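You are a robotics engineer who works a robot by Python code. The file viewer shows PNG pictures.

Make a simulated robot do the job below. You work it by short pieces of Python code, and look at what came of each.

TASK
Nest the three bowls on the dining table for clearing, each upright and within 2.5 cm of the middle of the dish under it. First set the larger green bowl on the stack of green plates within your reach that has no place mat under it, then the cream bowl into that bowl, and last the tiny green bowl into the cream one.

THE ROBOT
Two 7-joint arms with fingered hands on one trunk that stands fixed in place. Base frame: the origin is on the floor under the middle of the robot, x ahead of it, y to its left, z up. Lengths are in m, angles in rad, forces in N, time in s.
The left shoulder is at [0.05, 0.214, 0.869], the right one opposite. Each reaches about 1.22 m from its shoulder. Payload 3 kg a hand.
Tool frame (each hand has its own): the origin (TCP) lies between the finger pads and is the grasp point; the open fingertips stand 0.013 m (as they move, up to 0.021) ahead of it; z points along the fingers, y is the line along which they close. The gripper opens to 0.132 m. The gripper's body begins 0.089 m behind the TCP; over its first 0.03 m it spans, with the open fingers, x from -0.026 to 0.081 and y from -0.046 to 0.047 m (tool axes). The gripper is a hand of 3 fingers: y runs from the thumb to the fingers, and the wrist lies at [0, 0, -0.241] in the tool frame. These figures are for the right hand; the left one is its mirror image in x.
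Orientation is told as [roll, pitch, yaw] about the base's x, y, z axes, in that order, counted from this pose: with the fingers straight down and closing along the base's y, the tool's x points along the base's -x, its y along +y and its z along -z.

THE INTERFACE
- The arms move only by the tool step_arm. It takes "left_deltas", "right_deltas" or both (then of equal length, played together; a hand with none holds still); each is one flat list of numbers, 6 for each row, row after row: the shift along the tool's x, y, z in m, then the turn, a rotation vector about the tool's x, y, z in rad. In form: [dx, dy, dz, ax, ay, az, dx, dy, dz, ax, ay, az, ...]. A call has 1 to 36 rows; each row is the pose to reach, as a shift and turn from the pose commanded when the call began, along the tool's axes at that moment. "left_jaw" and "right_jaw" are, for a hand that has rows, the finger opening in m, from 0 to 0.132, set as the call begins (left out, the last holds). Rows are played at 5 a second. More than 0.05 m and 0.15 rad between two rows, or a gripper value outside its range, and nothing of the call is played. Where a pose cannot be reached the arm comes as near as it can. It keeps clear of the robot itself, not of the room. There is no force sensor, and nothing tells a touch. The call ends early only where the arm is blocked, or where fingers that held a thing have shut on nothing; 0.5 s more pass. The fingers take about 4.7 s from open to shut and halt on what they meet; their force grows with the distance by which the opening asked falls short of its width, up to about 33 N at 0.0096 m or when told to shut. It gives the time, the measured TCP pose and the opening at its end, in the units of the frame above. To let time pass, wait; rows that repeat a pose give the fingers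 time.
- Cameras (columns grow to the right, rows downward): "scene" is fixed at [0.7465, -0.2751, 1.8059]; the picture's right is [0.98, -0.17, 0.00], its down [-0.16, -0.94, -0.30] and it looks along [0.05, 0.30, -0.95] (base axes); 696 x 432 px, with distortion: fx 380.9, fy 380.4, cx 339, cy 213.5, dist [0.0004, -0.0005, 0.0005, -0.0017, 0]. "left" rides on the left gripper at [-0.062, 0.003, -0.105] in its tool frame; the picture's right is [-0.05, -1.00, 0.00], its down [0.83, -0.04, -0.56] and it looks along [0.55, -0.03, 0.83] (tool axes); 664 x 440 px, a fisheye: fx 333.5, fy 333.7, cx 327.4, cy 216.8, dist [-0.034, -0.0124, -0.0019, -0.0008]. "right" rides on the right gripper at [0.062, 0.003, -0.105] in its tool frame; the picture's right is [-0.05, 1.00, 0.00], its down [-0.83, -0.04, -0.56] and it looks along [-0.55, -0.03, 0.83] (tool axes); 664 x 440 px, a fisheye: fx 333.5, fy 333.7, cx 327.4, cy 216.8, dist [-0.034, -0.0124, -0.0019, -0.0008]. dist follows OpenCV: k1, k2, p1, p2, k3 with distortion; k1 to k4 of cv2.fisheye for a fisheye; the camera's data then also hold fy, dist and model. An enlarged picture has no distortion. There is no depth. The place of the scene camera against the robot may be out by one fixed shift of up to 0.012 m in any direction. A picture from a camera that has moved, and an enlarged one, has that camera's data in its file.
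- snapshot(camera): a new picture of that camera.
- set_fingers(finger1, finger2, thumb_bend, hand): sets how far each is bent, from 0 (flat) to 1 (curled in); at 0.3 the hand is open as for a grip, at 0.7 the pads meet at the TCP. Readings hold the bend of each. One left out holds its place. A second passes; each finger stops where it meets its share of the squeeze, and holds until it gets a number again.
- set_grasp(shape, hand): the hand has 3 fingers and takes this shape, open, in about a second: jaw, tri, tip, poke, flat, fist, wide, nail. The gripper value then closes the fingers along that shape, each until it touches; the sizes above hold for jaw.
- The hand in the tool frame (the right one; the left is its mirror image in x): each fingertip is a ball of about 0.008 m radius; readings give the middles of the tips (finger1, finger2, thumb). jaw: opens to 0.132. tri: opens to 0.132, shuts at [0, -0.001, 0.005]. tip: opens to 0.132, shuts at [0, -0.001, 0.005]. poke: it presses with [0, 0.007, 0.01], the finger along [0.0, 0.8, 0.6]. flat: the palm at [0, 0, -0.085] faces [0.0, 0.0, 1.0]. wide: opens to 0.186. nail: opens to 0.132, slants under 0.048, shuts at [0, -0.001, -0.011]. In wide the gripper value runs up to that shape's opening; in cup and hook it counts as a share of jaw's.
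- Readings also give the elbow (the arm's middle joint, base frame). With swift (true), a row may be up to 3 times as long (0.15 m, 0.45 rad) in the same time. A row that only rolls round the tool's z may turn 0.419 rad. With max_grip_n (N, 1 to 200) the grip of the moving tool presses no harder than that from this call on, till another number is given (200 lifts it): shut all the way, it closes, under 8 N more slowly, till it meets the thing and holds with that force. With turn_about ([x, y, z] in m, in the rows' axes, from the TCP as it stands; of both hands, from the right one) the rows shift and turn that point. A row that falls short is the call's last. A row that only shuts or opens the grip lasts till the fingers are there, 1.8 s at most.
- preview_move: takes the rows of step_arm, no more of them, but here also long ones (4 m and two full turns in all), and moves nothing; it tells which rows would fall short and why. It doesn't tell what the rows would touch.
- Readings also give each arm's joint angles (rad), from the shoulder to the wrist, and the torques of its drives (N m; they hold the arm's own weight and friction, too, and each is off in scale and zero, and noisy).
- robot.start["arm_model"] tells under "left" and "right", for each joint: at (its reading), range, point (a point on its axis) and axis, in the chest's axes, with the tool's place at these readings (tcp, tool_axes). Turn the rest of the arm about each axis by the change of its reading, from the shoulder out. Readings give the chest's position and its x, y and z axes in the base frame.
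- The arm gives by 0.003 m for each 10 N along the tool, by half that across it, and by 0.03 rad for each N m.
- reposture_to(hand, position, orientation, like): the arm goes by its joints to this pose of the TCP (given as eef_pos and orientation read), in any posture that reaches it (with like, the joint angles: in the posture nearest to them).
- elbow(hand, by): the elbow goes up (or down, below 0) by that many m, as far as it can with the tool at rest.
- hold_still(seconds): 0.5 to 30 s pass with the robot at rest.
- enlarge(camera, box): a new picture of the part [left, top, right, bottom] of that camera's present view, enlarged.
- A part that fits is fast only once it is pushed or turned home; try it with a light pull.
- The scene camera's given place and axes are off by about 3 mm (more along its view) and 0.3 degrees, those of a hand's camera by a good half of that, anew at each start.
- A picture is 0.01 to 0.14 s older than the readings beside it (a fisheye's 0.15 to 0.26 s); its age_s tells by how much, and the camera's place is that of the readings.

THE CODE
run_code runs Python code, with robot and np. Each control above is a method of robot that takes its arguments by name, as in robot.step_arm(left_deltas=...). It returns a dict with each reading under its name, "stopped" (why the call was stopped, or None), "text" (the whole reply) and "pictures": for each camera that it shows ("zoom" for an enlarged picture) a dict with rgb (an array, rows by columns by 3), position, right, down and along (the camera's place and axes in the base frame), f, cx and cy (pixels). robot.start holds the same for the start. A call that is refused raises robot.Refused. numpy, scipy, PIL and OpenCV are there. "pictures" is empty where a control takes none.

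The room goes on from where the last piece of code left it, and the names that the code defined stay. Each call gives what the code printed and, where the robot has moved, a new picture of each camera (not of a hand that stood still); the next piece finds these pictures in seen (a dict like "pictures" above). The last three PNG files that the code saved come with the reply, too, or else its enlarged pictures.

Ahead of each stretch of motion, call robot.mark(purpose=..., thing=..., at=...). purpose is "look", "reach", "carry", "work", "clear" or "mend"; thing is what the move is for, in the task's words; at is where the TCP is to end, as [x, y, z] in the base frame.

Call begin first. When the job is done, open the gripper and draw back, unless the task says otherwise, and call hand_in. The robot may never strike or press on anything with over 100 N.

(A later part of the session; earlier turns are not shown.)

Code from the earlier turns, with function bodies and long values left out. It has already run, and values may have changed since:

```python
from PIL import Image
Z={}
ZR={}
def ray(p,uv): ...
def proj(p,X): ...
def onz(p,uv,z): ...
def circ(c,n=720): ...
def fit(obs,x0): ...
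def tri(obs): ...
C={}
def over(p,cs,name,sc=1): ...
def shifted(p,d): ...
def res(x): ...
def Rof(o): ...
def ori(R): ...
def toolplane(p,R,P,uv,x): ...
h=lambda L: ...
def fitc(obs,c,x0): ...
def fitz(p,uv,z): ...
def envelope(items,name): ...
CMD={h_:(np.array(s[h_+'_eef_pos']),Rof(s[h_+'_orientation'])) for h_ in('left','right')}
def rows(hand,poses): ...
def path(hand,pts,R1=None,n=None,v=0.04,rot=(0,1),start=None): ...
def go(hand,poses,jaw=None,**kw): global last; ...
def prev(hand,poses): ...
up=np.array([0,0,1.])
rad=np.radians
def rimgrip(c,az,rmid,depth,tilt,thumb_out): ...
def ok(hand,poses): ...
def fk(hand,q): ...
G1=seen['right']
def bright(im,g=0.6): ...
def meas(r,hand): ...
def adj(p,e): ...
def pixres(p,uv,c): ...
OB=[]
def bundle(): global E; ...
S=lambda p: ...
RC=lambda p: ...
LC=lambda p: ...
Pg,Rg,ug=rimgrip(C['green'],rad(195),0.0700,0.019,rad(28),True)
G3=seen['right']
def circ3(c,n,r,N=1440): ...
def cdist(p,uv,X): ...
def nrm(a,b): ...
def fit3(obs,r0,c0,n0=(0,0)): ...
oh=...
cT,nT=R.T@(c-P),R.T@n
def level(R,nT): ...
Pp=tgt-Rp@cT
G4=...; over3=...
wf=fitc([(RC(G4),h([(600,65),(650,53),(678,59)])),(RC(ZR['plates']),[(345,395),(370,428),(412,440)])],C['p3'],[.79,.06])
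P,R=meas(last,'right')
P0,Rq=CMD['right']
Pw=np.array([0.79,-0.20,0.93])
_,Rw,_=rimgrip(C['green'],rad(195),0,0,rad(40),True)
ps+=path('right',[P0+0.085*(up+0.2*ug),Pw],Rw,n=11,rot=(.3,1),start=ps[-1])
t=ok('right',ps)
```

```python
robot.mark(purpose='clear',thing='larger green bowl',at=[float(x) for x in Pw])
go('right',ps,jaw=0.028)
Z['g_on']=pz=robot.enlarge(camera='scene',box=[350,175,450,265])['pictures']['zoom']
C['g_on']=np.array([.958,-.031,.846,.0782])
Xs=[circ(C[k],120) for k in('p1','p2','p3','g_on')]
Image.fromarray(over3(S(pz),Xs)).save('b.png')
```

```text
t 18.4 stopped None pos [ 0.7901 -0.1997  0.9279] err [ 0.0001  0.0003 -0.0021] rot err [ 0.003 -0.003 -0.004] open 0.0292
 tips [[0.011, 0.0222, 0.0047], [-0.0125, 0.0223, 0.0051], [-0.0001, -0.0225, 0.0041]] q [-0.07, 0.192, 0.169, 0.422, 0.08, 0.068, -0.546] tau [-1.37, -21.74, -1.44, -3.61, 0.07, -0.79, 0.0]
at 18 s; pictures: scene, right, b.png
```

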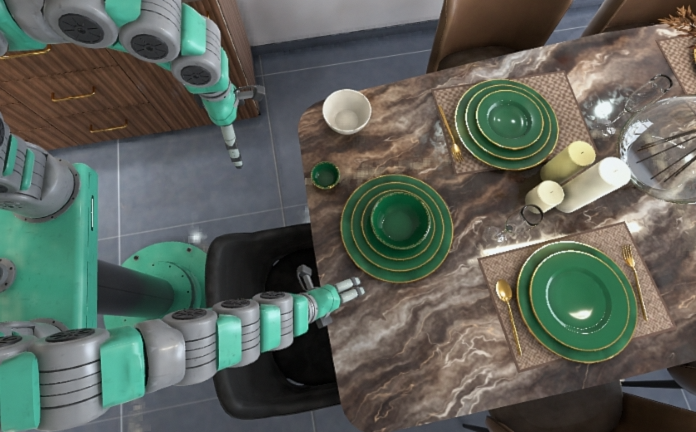

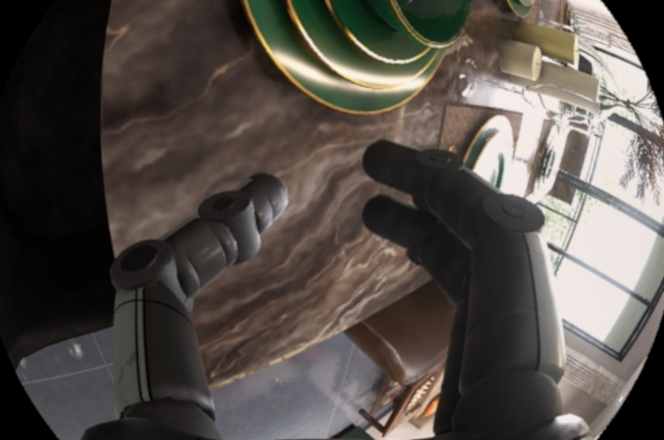

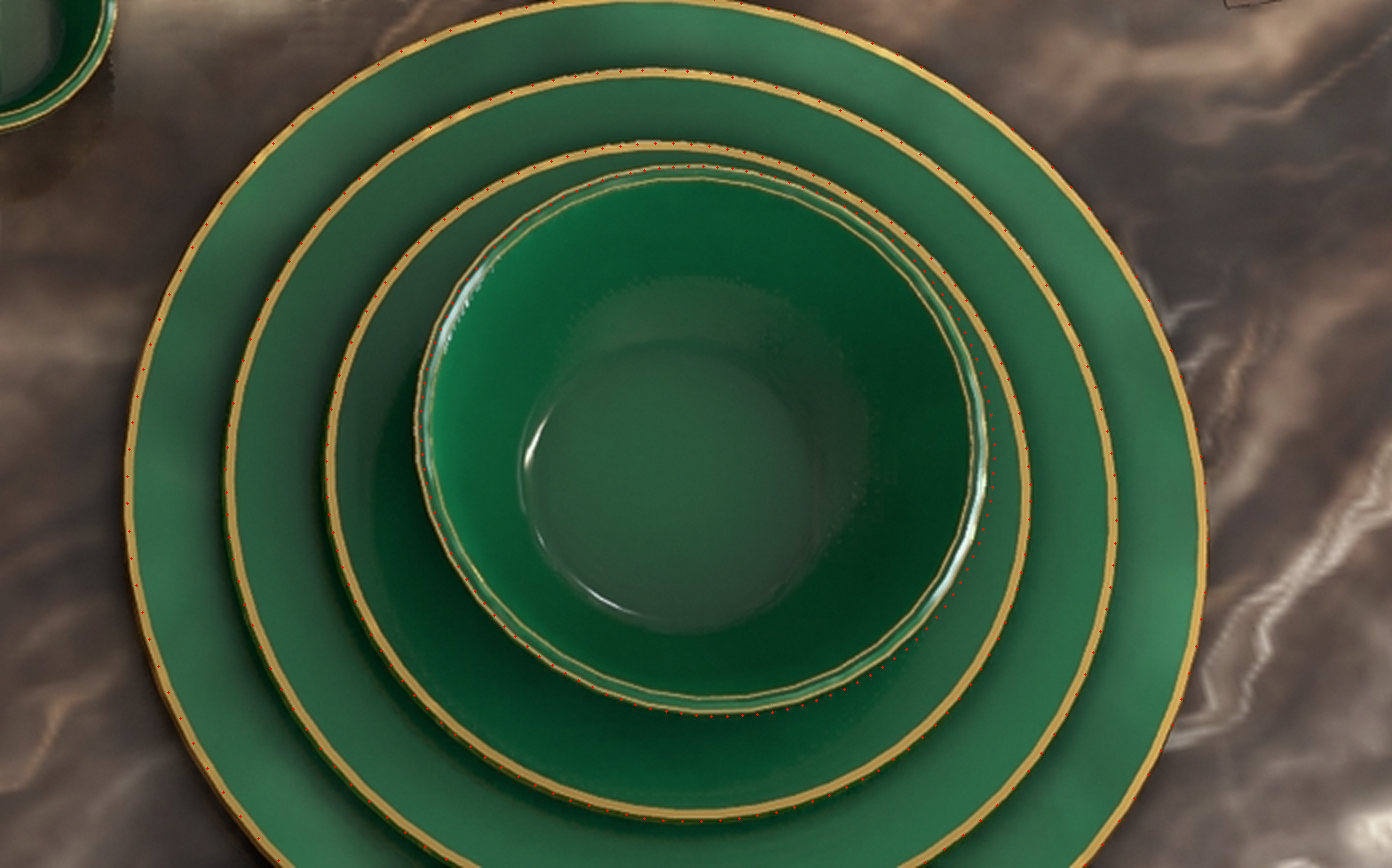

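```python
C['g_on']=fitz(S(Z['g_on']),h([(415,430),(690,164),(988,455),(720,714),(500,232),(900,240),(905,645),(500,622)]),.846);print(C['g_on'])
Pc,Rc_,uc=rimgrip(C['cream'],rad(182),0.0655,0.019,rad(46),True)
wc=np.cos(rad(12))*up+np.sin(rad(12))*uc
ps=path('left',[Pc+0.2*wc,Pc+0.065*wc],Rc_,n=20,rot=(0,1))
t=ok('left',ps);print(t)
if t.startswith('every'):
    robot.mark(purpose='reach',thing='cream bowl',at=[float(x) for x in Pc])
    go('left',ps,jaw=0.036)
    L1=robot.snapshot(camera='left')['pictures']['left'];L1r=last
    Image.fromarray(over3(LC(L1),[circ(C['cream'],120)])).save('a.png')
```

```text
[ 0.95718827 -0.02980463  0.846       0.07851665]
every row is in reach
t 22.7 stopped None pos [0.7976 0.332  0.871 ] err [-0.001  -0.0001  0.0002] rot err [0.002 0.002 0.002] open 0.0363
 tips [[-0.0124, 0.0264, 0.0051], [0.0121, 0.0264, 0.0048], [0.0004, -0.0269, 0.0041]] q [0.195, 0.227, 0.016, 0.459, -0.588, -0.066, 0.436] tau [-0.38, -18.28, 0.01, -4.33, 0.04, -0.66, -0.03]
at 23 s; pictures: scene, left, a.png
```

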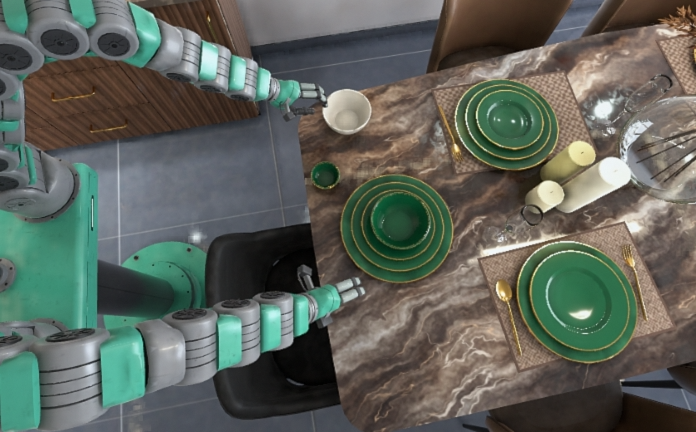

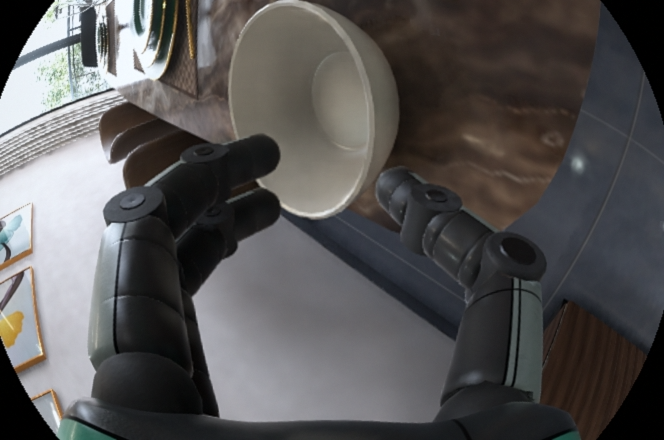

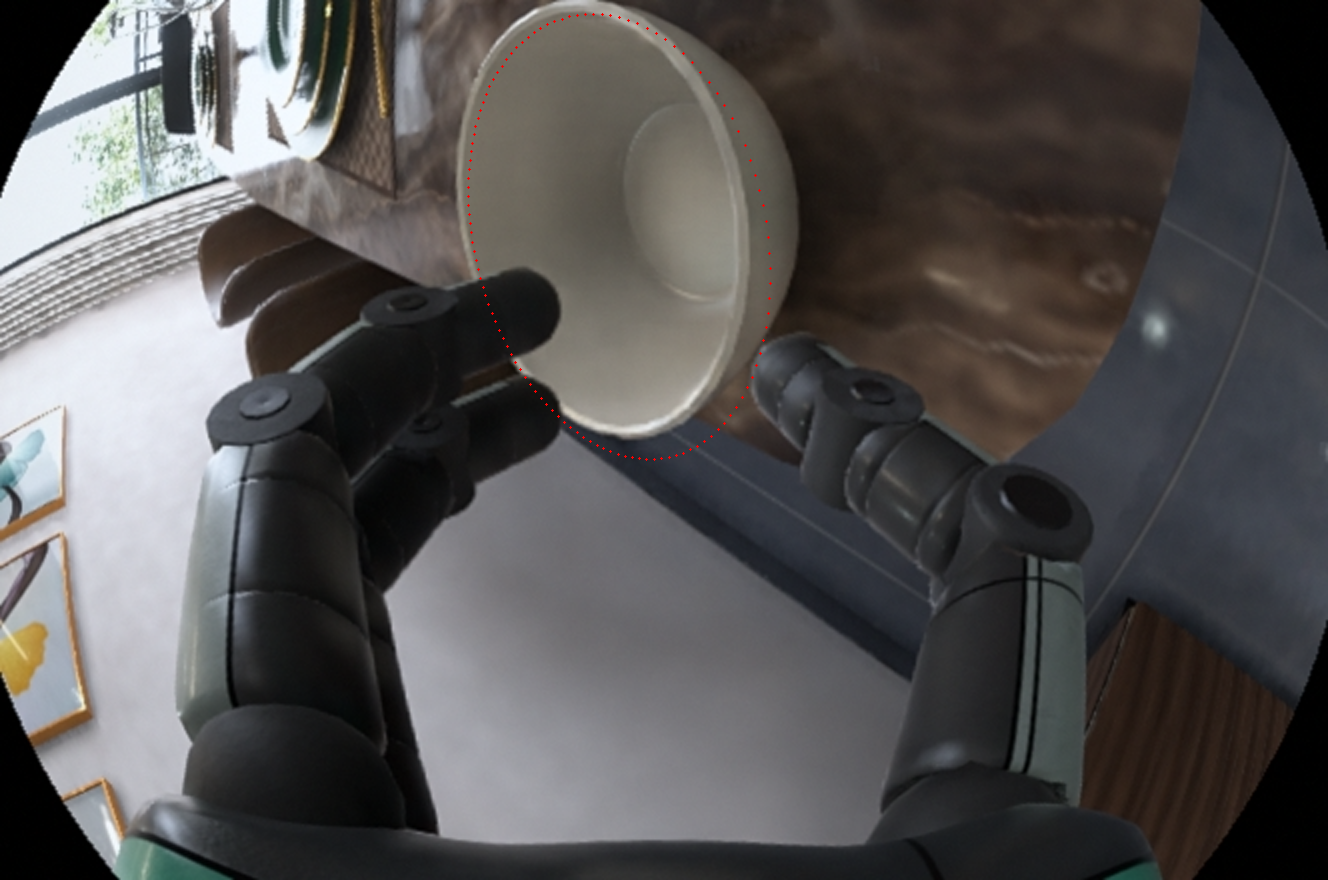

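```python
P,R=meas(L1r,'left')
print(toolplane(L1,R,P,h([(1035,501),(872,391)]),-0.012));print(toolplane(L1,R,P,h([(264,402),(407,302)]),-0.024))
print(proj(L1,P+np.array(L1r['left_fingertips'])@R.T)*2)
l1=h([(458,180),(470,85),(510,28),(580,1),(660,30),(715,95),(742,180),(749,260),(735,345),(695,410),(635,438),(570,415),(470,265)])
fit3([(L1,l1,1)],.0718,C['cream'][:3])
OB.append(('cream','left',L1,l1,1.0))
OB.append(('p1','right',G4,h([(183,5),(125,150),(113,260),(150,440),(270,603),(470,659),(600,612),(690,540)]),1.5))
OB.append(('p2','right',G4,h([(320,5),(258,150),(247,260),(300,480),(520,604),(620,575),(690,522)]),1.5))
OB.append(('p3','right',G4,h([(475,5),(403,140),(388,280),(425,435),(580,544),(680,508)]),1.5))
bundle()
print('mat',tri([(S(Z['plates']),(597,317)),(RC(ZR['plates']),(123,600))]))
print('mat2',tri([(S(Z['cream']),(636,47)),(RC(ZR['cream']),(162,533)),(LC(L1),h([(397,198)])[0])]))
print('cream floor',fitc([(LC(L1),h([(624,180),(640,125),(680,104),(640,260),(705,298)]))],C['cream'],[.77,.04]))
print('green floor',fitc([(RC(G1),h([(655,215),(680,125),(750,92),(820,120),(840,200),(670,280),(730,313)]))],C['green'],[.77,.04]))
Image.fromarray(over3(LC(L1),[circ(C['cream'],120)])).save('a.png')
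```

```text
[[-0.012      -0.05281783 -0.04109058]
 [-0.012      -0.03462869 -0.0127567 ]]
[[-0.024       0.0500028  -0.04306581]
 [-0.024       0.04044881 -0.01251849]]
[[516.4320604  323.12180548]
 [522.49751467 435.53781676]
 [796.90383545 399.54800378]]
c [0.8883 0.3302 0.823 ] n [-0.01  0.    1.  ] tilt 0.6 rms 0.73
{'scene': array([ 0.0032,  0.0024, -0.0001, -0.0054,  0.0028,  0.0078]), 'right': array([ 0.0019,  0.0002,  0.0005,  0.0008, -0.0033,  0.0041]), 'left': array([ 0.0011,  0.0011, -0.0002, -0.001 ,  0.0018,  0.001 ])} rms 0.7694411329673939
cream [0.8853 0.3305 0.8234 0.0715] [0.0013 0.0013 0.0013 0.0003]
green [ 0.8782 -0.3578  0.818   0.078 ] [0.0009 0.0005 0.0013 0.0002]
p1 [ 0.9596 -0.0318  0.7776  0.1564] [0.001  0.0008 0.0012 0.0004]
p2 [ 0.9594 -0.0323  0.789   0.1273] [0.001  0.0008 0.0012 0.0004]
p3 [ 0.9598 -0.0322  0.8005  0.0996] [0.001  0.0008 0.0012 0.0004]
tiny [0.7884 0.1502 0.7939 0.0422] [0.001  0.0012 0.0015 0.0002]
mat (array([ 1.16249176, -0.15860894,  0.75947839]), [np.float64(0.0006634718127123108), np.float64(0.0006634718127123162)])
mat2 (array([1.17334898, 0.39390936, 0.76044518]), [np.float64(0.0011297063559758287), np.float64(0.0004876984806313299), np.float64(0.0012170266190369948)])
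cream floor (array([0.7686, 0.0367]), np.float64(0.0013))
green floor (array([0.7635, 0.0428]), np.float64(0.001))
at 23 s; pictures: a.png
```

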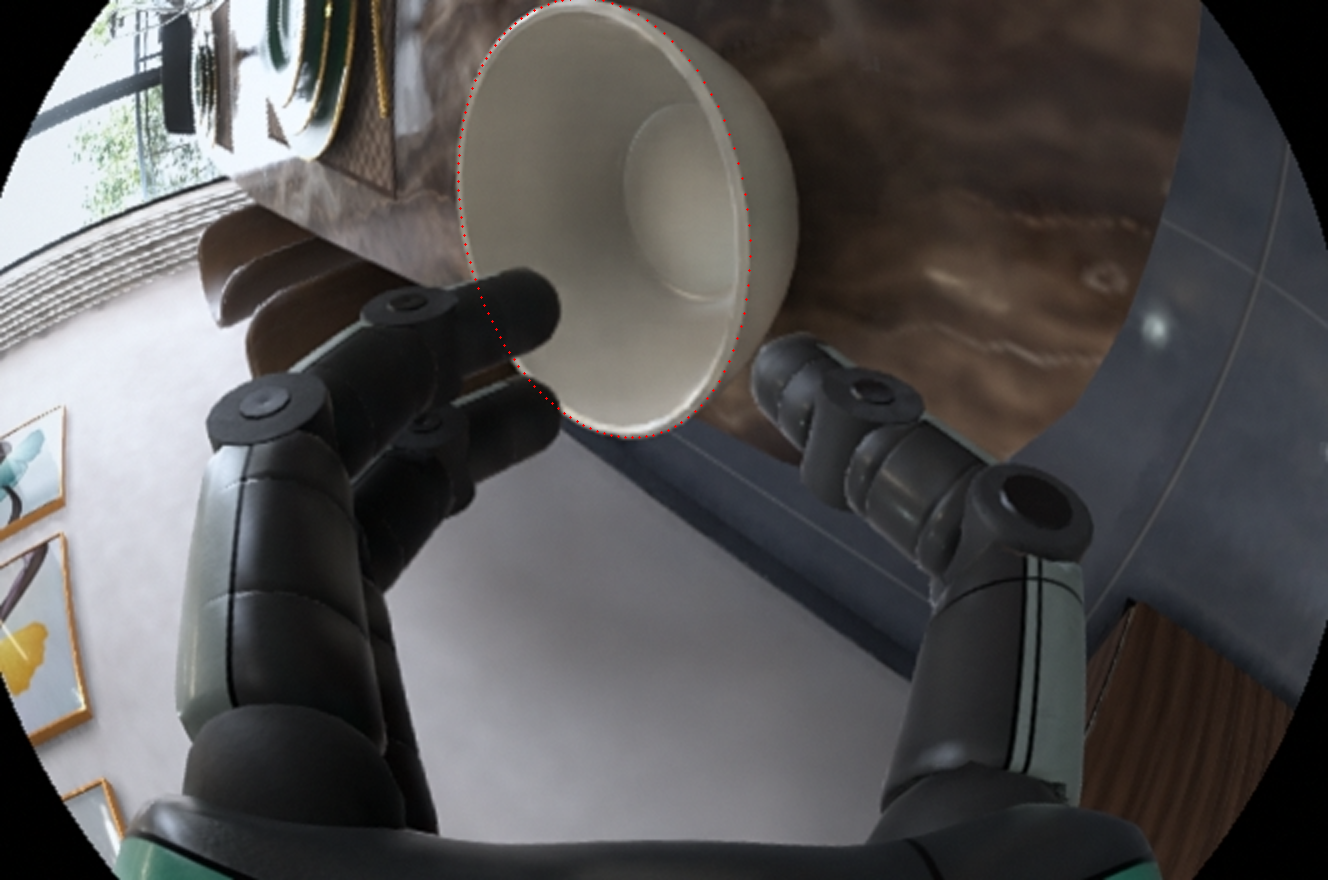

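```python
Pc,Rc_,uc=rimgrip(C['cream']+[.001,0,0,0],rad(182),0.0655,0.0195,rad(46),True)
robot.mark(purpose='reach',thing='cream bowl',at=[float(x) for x in Pc])
go('left',path('left',[Pc+0.03*wc,Pc],Rc_,n=5))
go('left',[CMD['left']],jaw=0.0)
L2=robot.snapshot(camera='left')['pictures']['left'];L2r=last
Image.fromarray(bright(over3(LC(L2),[circ(C['cream'],120)]),.75)).save('a.png')
```

```text
t 24.0 stopped None pos [0.818  0.3289 0.8078] err [0.0008 0.0008 0.0004] rot err [-0.     0.002  0.004] open 0.0363
 tips [[-0.0124, 0.0264, 0.0051], [0.0121, 0.0264, 0.0048], [0.0004, -0.0269, 0.0041]] q [0.236, 0.274, -0.059, 0.443, -0.48, -0.098, 0.445] tau [0.53, -20.41, 0.33, -4.62, 0.16, -0.35, 0.03]
t 26.1 stopped None pos [0.818  0.3291 0.8078] err [0.0008 0.001  0.0004] rot err [-0.     0.004  0.004] open 0.0066
 tips [[-0.0121, 0.0119, 0.0048], [0.0115, 0.013, 0.0048], [0.0001, -0.0045, 0.002]] q [0.236, 0.274, -0.058, 0.443, -0.482, -0.098, 0.445] tau [-0.3, -20.21, 0.69, -3.99, 0.01, -0.97, 0.01]
at 26 s; pictures: scene, left, a.png
```

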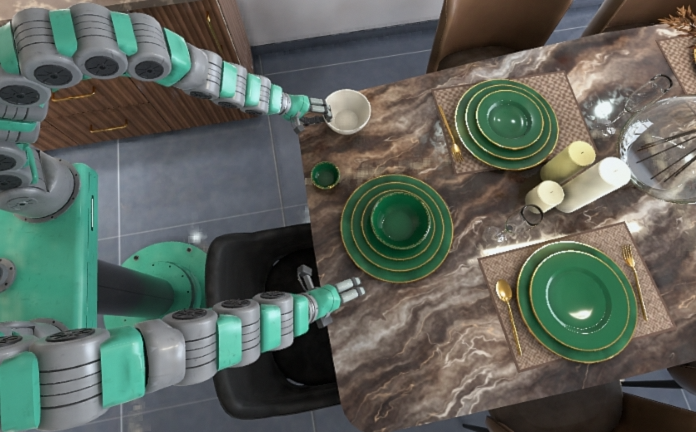

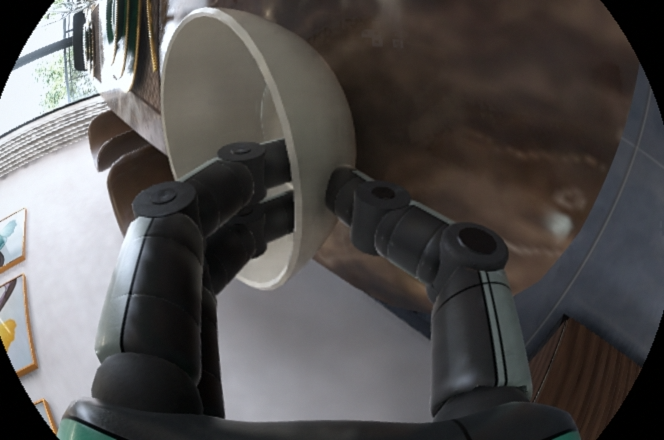

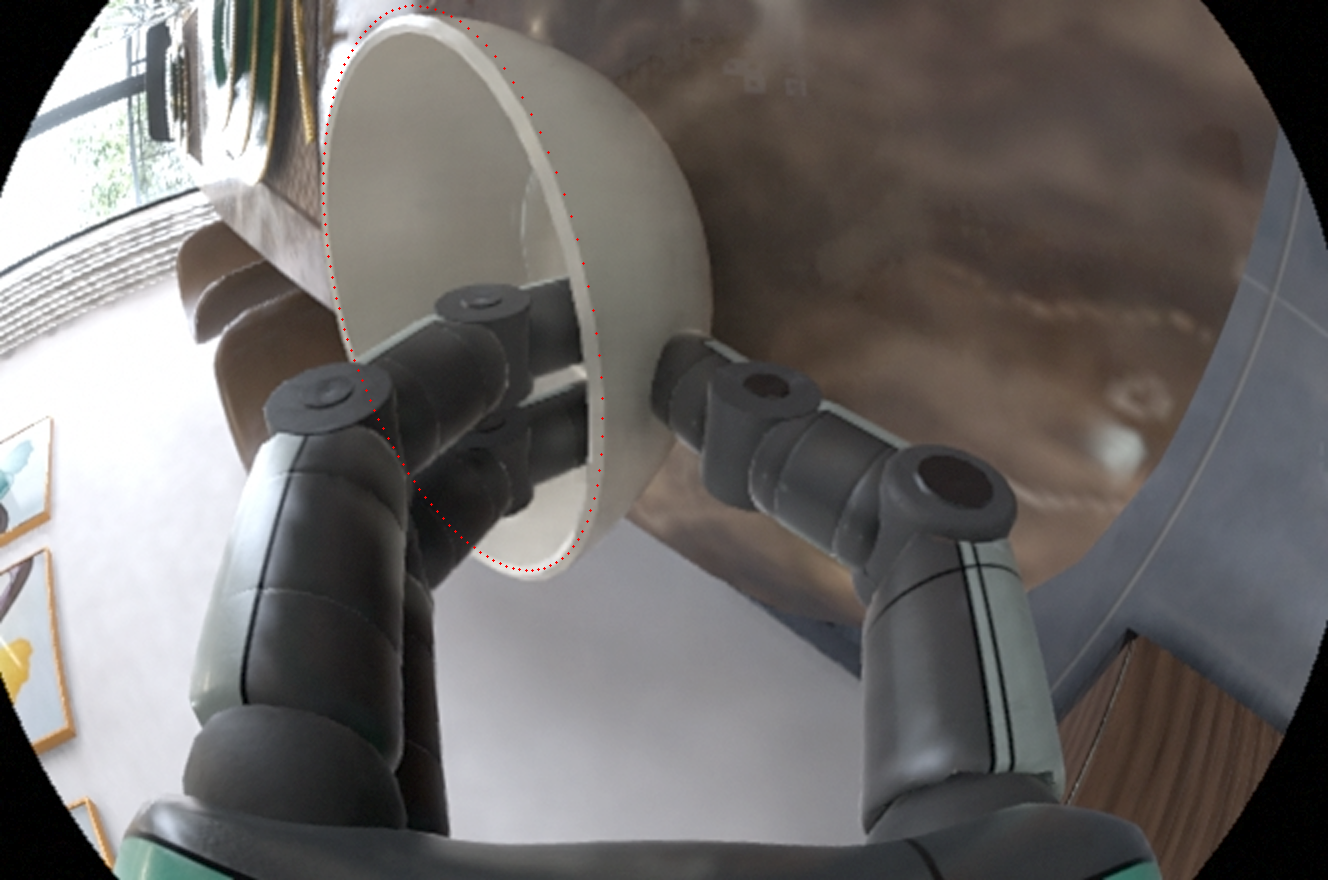

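```python
C['g_on']=fitz(S(Z['g_on']),h([(415,430),(690,164),(988,455),(720,714),(500,232),(900,240),(905,645),(500,622)]),.846);print(C['g_on'])
robot.mark(purpose='carry',thing='cream bowl',at=[0.892,-0.02,0.855])
go('left',path('left',[Pc+[0,0,.045],Pc+[0.004,-0.02,.07]],Rc_,n=6))
L3=robot.snapshot(camera='left')['pictures']['left'];L3r=last
Image.fromarray(bright(over3(LC(L3),[]),.75)).save('a.png')
```

```text
[ 0.95940561 -0.03290837  0.846       0.07825433]
t 27.8 stopped None pos [0.8206 0.3073 0.8772] err [-0.0006 -0.0008 -0.0002] rot err [-0.001  0.006  0.005] open 0.0055
 tips [[-0.0126, 0.0108, 0.0046], [0.0121, 0.012, 0.0052], [0.0001, -0.0045, 0.002]] q [0.133, 0.236, 0.028, 0.436, -0.562, -0.038, 0.438] tau [0.19, -25.54, -0.19, -10.18, -0.05, -2.92, 0.0]
at 28 s; pictures: scene, left, a.png
```

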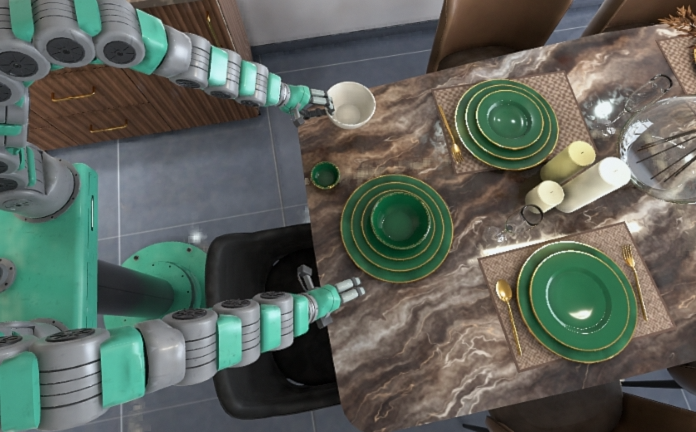

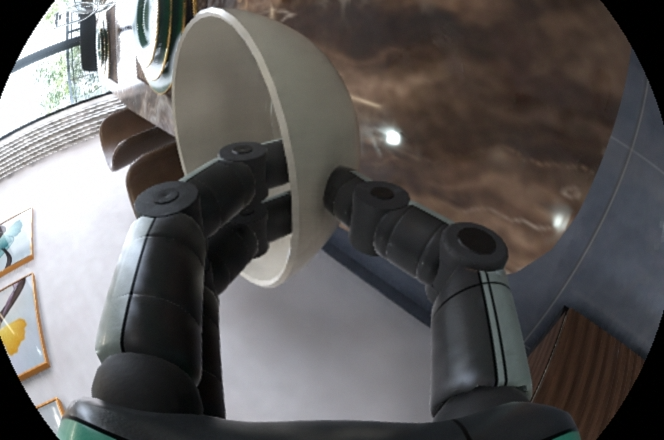

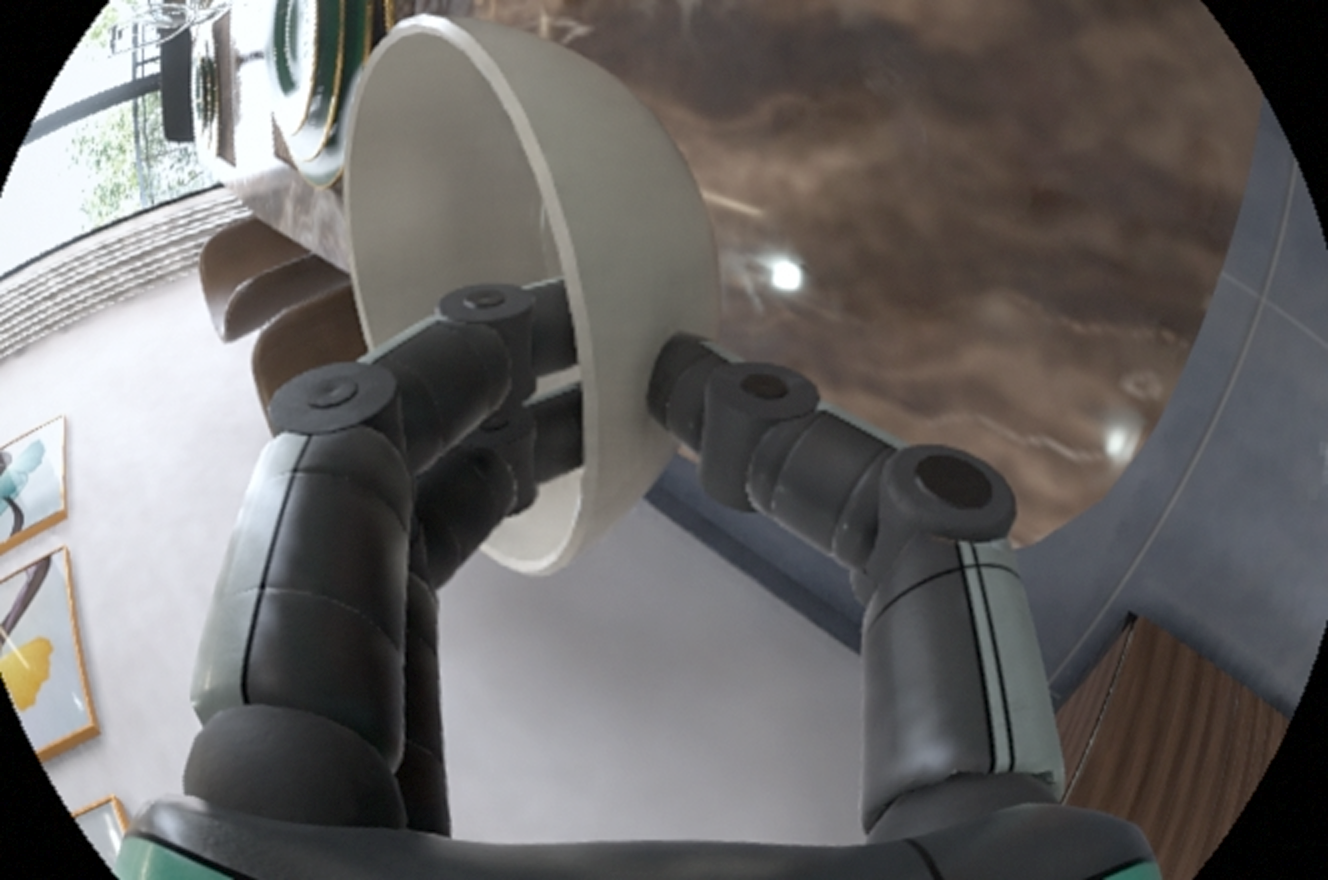

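```python
l3=h([(344,190),(352,100),(380,40),(425,14),(470,37),(515,95),(553,180),(580,280),(596,380),(594,480),(572,550),(535,575),(490,555),(362,340)])
P,R=meas(L3r,'left')
c,n=fit3([(LC(L3),l3,1)],.0715,P+[.068,0,.01],(.07,0))
cT,nT=R.T@(c-P),R.T@n;print(cT,nT)
def envelope3(p,uv,c,n):
    d=ray(p,uv);out=[]
    for dep in np.arange(0,0.07,0.005):
        t=((c-dep*n-p['position'])@n)/(d@n);X=p['position']+d*t[:,None]-(c-dep*n)
        out.append((round(float(dep),3),round(float(np.linalg.norm(X,axis=1).min()),4)))
    return out
print(envelope3(LC(L3),h([(480,21),(530,34),(580,54),(625,84),(665,128),(700,185),(719,260),(717,320),(660,475),(625,515)]),c,n))
for q,rr in (([0,-.0045,.002],.008),([0,-.020,-.017],.010),([0,-.042,-.041],.012)):
    X=P+R@q-c;print('depth',-X@n,'r',np.linalg.norm(X-(X@n)*n))
```

```text
c [0.8896 0.311  0.8877] n [0.056 0.001 0.998] tilt 3.2 rms 0.57
[0.00095712 0.05582176 0.04209298] [-0.0024426   0.75357188 -0.65736098]
[(0.0, 0.0756), (0.005, 0.0723), (0.01, 0.0701), (0.015, 0.0693), (0.02, 0.0677), (0.025, 0.0661), (0.03, 0.0645), (0.035, 0.0622), (0.04, 0.0595), (0.045, 0.0557), (0.05, 0.0512), (0.055, 0.0468), (0.06, 0.0423), (0.065, 0.0375), (0.07, 0.0326)]
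depth 0.019098887928019562 r 0.06987353073500312
depth 0.01828939355127909 r 0.09437867145227126
depth 0.01909131152592982 r 0.1269250871981804
at 28 s; pictures: none, as the robot has not moved
```

```python
cg,ng=fit3([(RC(G3),oh[1],1)],.078,[.88,-.33,.866],(.37,.1))
eg=envelope3(RC(G3),h([(790,2),(740,25),(695,58),(660,105),(630,170),(611,240),(610,310),(665,475),(700,525)]),cg,ng);print(eg)
gi=np.array([(0.0742,0),(0.0715,-.01),(0.068,-.02),(0.0635,-.03),(0.0565,-.04),(0.048,-.05),(0.043,-.054),(0,-.054)])
co=np.array([(0.0715,0),(0.0698,-.01),(0.0675,-.02),(0.0643,-.03),(0.0594,-.04),(0.051,-.05),(0.042,-.06),(0.036,-.066),(0,-.066)])
def dens(a,n=12):return np.vstack([np.linspace(a[i],a[i+1],n) for i in range(len(a)-1)])
gi2=dens(gi[:-1]);gi2=np.vstack([gi2,gi2*[-1,1]]);co2=dens(co);co2=np.vstack([co2,co2*[-1,1]])
for th in (6,7,8,9):
  for dx in (0,.002,.004,.006):
    a=rad(th);M=np.array([[np.cos(a),np.sin(a)],[-np.sin(a),np.cos(a)]])
    X=co2@M.T;dz=-.054-X[:,1].min();X=X+[dx,dz]
    D=np.linalg.norm(X[:,None]-gi2[None],axis=2).min(1)
    tb=M@[-.0699,-.0191]+[dx,dz];foot=M@[0,-.066]+[dx,dz]
    print(th,dx,'rim centre z',round(dz,4),'far/near gap',D[X[:,0]>0].min().round(4),D[X[:,0]<0].min().round(4),'thumb',tb.round(4),'foot',foot.round(4))
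```

```text
c [ 0.882  -0.3322  0.866 ] n [0.346 0.098 0.933] tilt 21.1 rms 0.55
[(0.0, 0.0838), (0.005, 0.0797), (0.01, 0.076), (0.015, 0.073), (0.02, 0.0711), (0.025, 0.0698), (0.03, 0.0672), (0.035, 0.0646), (0.04, 0.0599), (0.045, 0.0548), (0.05, 0.0498), (0.055, 0.0449), (0.06, 0.0399), (0.065, 0.0347), (0.07, 0.0296)]
6 0 rim centre z 0.0154 far/near gap 0.0051 0.0049 thumb [-0.0715  0.0037] foot [-0.0069 -0.0502]
6 0.002 rim centre z 0.0154 far/near gap 0.0032 0.0068 thumb [-0.0695  0.0037] foot [-0.0049 -0.0502]
6 0.004 rim centre z 0.0154 far/near gap 0.0013 0.0086 thumb [-0.0675  0.0037] foot [-0.0029 -0.0502]
6 0.006 rim centre z 0.0154 far/near gap 0.0003 0.0098 thumb [-0.0655  0.0037] foot [-0.0009 -0.0502]
7 0 rim centre z 0.0159 far/near gap 0.0052 0.0049 thumb [-0.0717  0.0055] foot [-0.008  -0.0496]
7 0.002 rim centre z 0.0159 far/near gap 0.0032 0.0069 thumb [-0.0697  0.0055] foot [-0.006  -0.0496]
7 0.004 rim centre z 0.0159 far/near gap 0.0014 0.0088 thumb [-0.0677  0.0055] foot [-0.004  -0.0496]
7 0.006 rim centre z 0.0159 far/near gap 0.0004 0.0101 thumb [-0.0657  0.0055] foot [-0.002  -0.0496]
8 0 rim centre z 0.0164 far/near gap 0.0052 0.005 thumb [-0.0719  0.0072] foot [-0.0092 -0.049 ]
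8 0.002 rim centre z 0.0164 far/near gap 0.0033 0.0069 thumb [-0.0699  0.0072] foot [-0.0072 -0.049 ]
8 0.004 rim centre z 0.0164 far/near gap 0.0014 0.0088 thumb [-0.0679  0.0072] foot [-0.0052 -0.049 ]
8 0.006 rim centre z 0.0164 far/near gap 0.0004 0.0104 thumb [-0.0659  0.0072] foot [-0.0032 -0.049 ]
9 0 rim centre z 0.0168 far/near gap 0.0052 0.0051 thumb [-0.072   0.0089] foot [-0.0103 -0.0484]
9 0.002 rim centre z 0.0168 far/near gap 0.0033 0.007 thumb [-0.07    0.0089] foot [-0.0083 -0.0484]
9 0.004 rim centre z 0.0168 far/near gap 0.0014 0.0089 thumb [-0.068   0.0089] foot [-0.0063 -0.0484]
9 0.006 rim centre z 0.0168 far/near gap 0.0003 0.0107 thumb [-0.066   0.0089] foot [-0.0043 -0.0484]
at 28 s; pictures: none, as the robot has not moved
```

```python
def placepose(cT,nT,az,tilt,centre):
    u=np.array([np.cos(az),np.sin(az),0]);nW=np.cos(tilt)*up-np.sin(tilt)*u
    e=np.array([1.,0,0]);e=e-(e@nT)*nT;e/=np.linalg.norm(e)
    eW=np.cross(u,up)
    R=np.c_[eW,np.cross(nW,eW),nW]@np.c_[e,np.cross(nT,e),nT].T
    return centre-R@cT,R,u
az=rad(172);u2=np.array([np.cos(az),np.sin(az),0])
P2,R2,_=placepose(cT,nT,az,rad(7),C['g_on'][:3]+0.018*up-0.002*u2)
print(P2,R2.round(3),Rc_.round(3))
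ps=path('left',[np.array([.84,.2,.955]),P2+[0,0,.11],P2+[0,0,.062]],R2,n=17,rot=(0,.9))
t=ok('left',ps+[(P2,R2)]);print(t)
print(np.array([p+R@cT-C['g_on'][:3] for p,R in ps]).round(3))
```

```text
[ 0.89226652 -0.02447462  0.85805192] [[ 0.139  0.737  0.661]
 [ 0.99  -0.102 -0.095]
 [-0.002  0.668 -0.744]] [[-0.035  0.694  0.719]
 [ 0.999  0.024  0.025]
 [ 0.     0.719 -0.695]]
every row is in reach
[[-0.069  0.341  0.044]
 [-0.067  0.332  0.05 ]
 [-0.065  0.318  0.059]
 [-0.061  0.298  0.07 ]
 [-0.057  0.275  0.082]
 [-0.052  0.248  0.094]
 [-0.046  0.218  0.105]
 [-0.039  0.186  0.113]
 [-0.032  0.153  0.119]
 [-0.025  0.12   0.123]
 [-0.018  0.088  0.123]
 [-0.011  0.059  0.121]
 [-0.006  0.033  0.116]
 [-0.001  0.013  0.107]
 [ 0.001  0.003  0.094]
 [ 0.002 -0.     0.084]
 [ 0.002 -0.     0.08 ]]
at 28 s; pictures: scene
```

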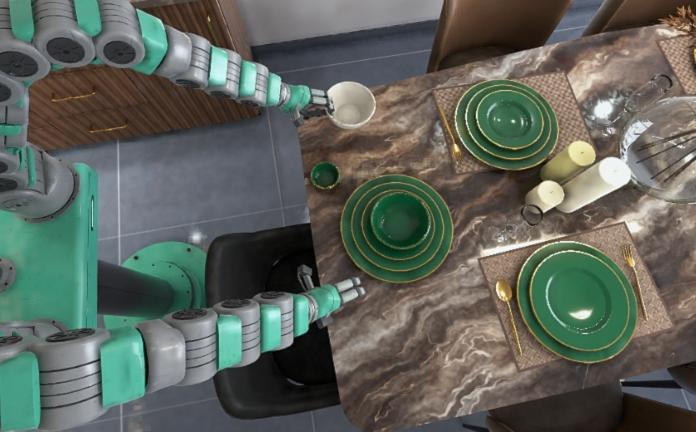

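```python
robot.mark(purpose='carry',thing='cream bowl',at=[float(x) for x in P2])
go('left',ps)
L4=robot.snapshot(camera='left')['pictures']['left'];L4r=last
pz=robot.enlarge(camera='scene',box=[350,170,450,260])['pictures']['zoom']
P,R=meas(last,'left')
Xs=[circ3(P+R@cT,R@nT,.0715,90)]+[circ(C[k],120) for k in('p1','p2','p3','g_on')]
Image.fromarray(bright(over3(LC(L4),Xs),.75)).save('a.png');Image.fromarray(over3(S(pz),Xs)).save('b.png')
```

```text
t 31.9 stopped None pos [ 0.8919 -0.0241  0.9199] err [-0.0004  0.0004 -0.0002] rot err [-0.     0.001 -0.001] open 0.0055
 tips [[-0.0114, 0.0112, 0.0041], [0.0121, 0.012, 0.0052], [0.0001, -0.0045, 0.002]] q [-0.459, 0.305, 0.117, 0.269, -0.459, 0.147, 0.424] tau [0.64, -29.47, -2.36, -13.37, -0.45, -2.45, 0.01]
at 32 s; pictures: scene, left, a.png, b.png
```

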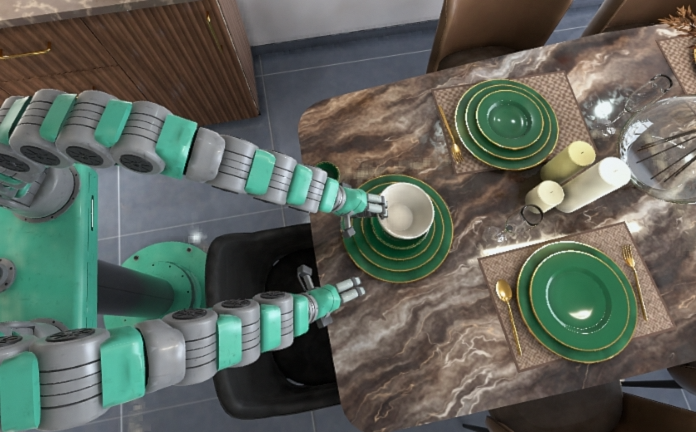

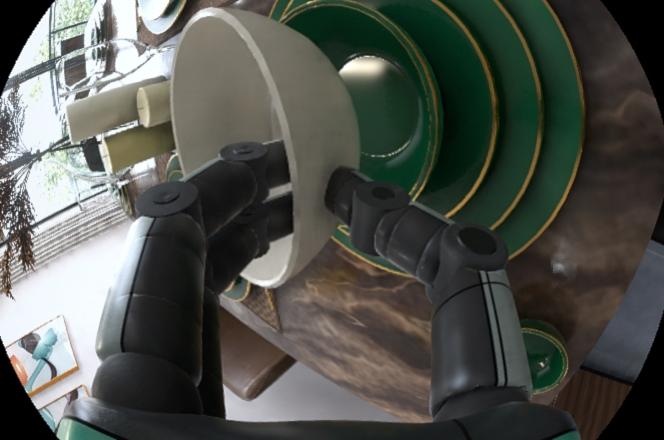

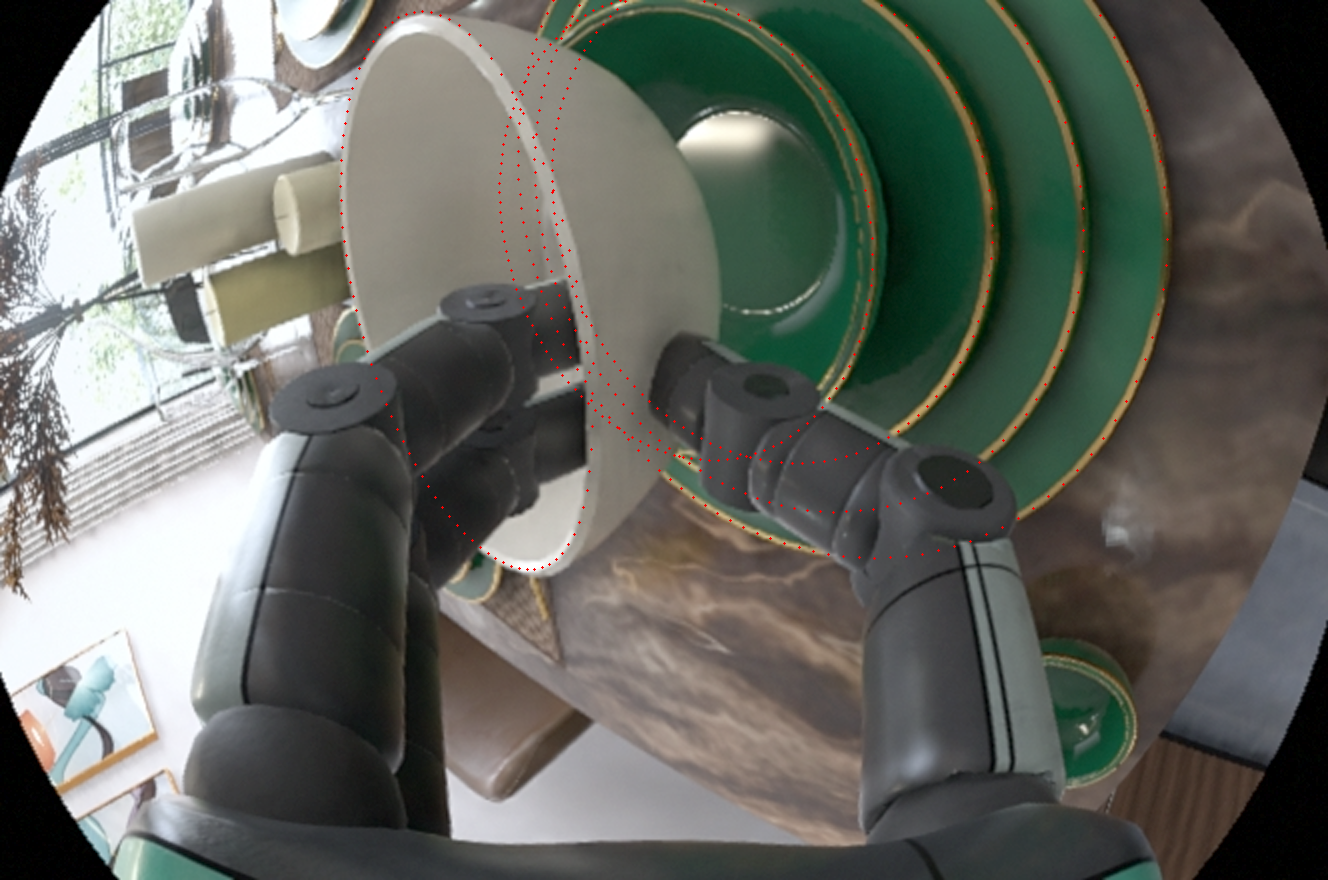

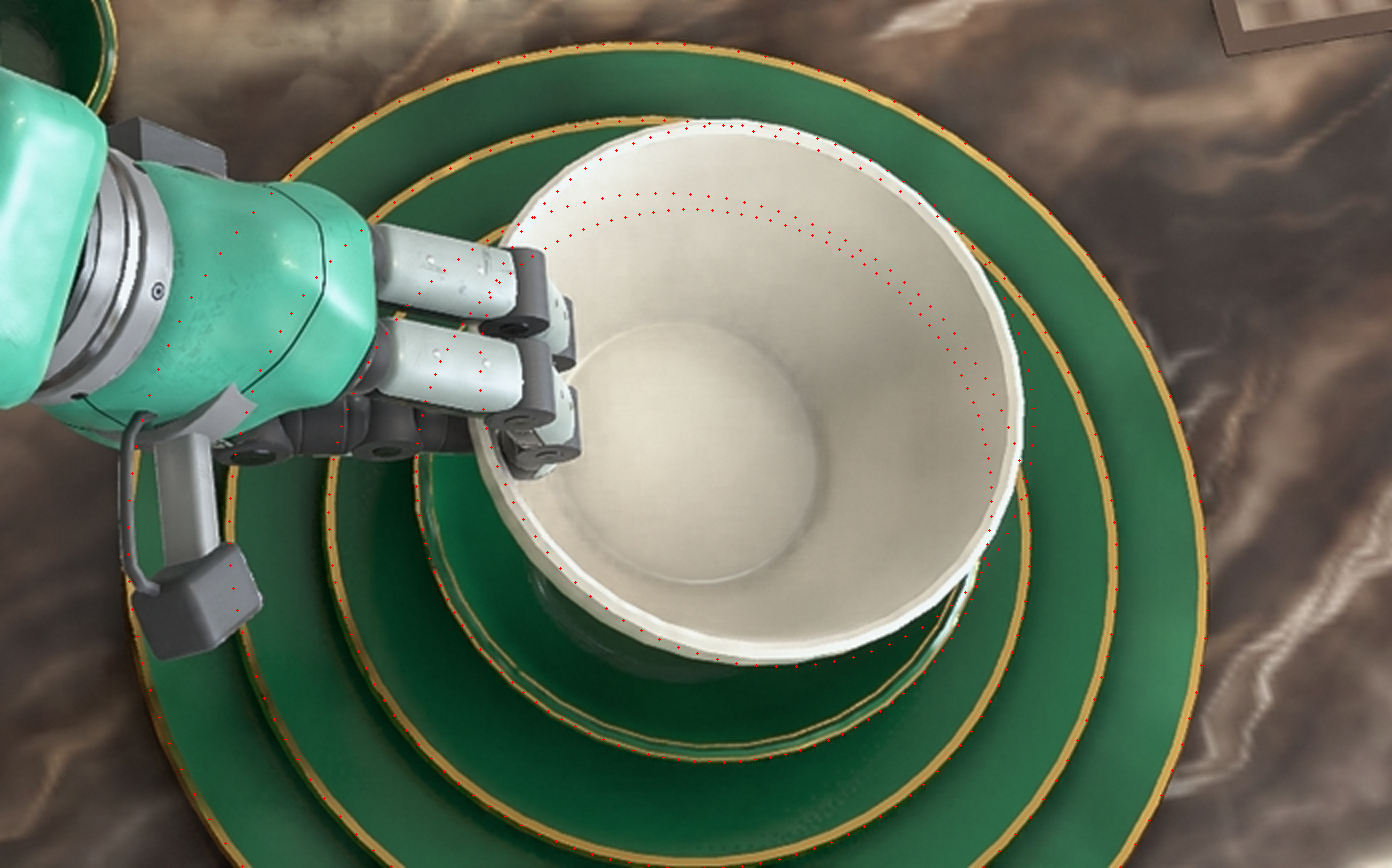

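```python
P2=P2+[0.001,-0.001,0]
go('left',path('left',[P2],n=7))
L5=robot.snapshot(camera='left')['pictures']['left'];L5r=last
P,R=meas(last,'left')
Xs=[circ3(P+R@cT,R@nT,.0715,90)]+[circ(C[k],120) for k in('g_on',)]
Image.fromarray(bright(over3(LC(L5),Xs),.65)).save('a.png')
```

```text
t 33.7 stopped None pos [ 0.8937 -0.0233  0.8594] err [0.0004 0.0022 0.0013] rot err [-0.001  0.    -0.002] open 0.0056
 tips [[-0.0114, 0.0112, 0.0041], [0.0122, 0.0115, 0.0041], [0.0001, -0.0045, 0.002]] q [-0.405, 0.33, 0.077, 0.283, -0.501, 0.106, 0.525] tau [-0.52, -25.1, -1.33, -8.42, -0.18, -1.36, 0.09]
at 34 s; pictures: scene, left, a.png
```

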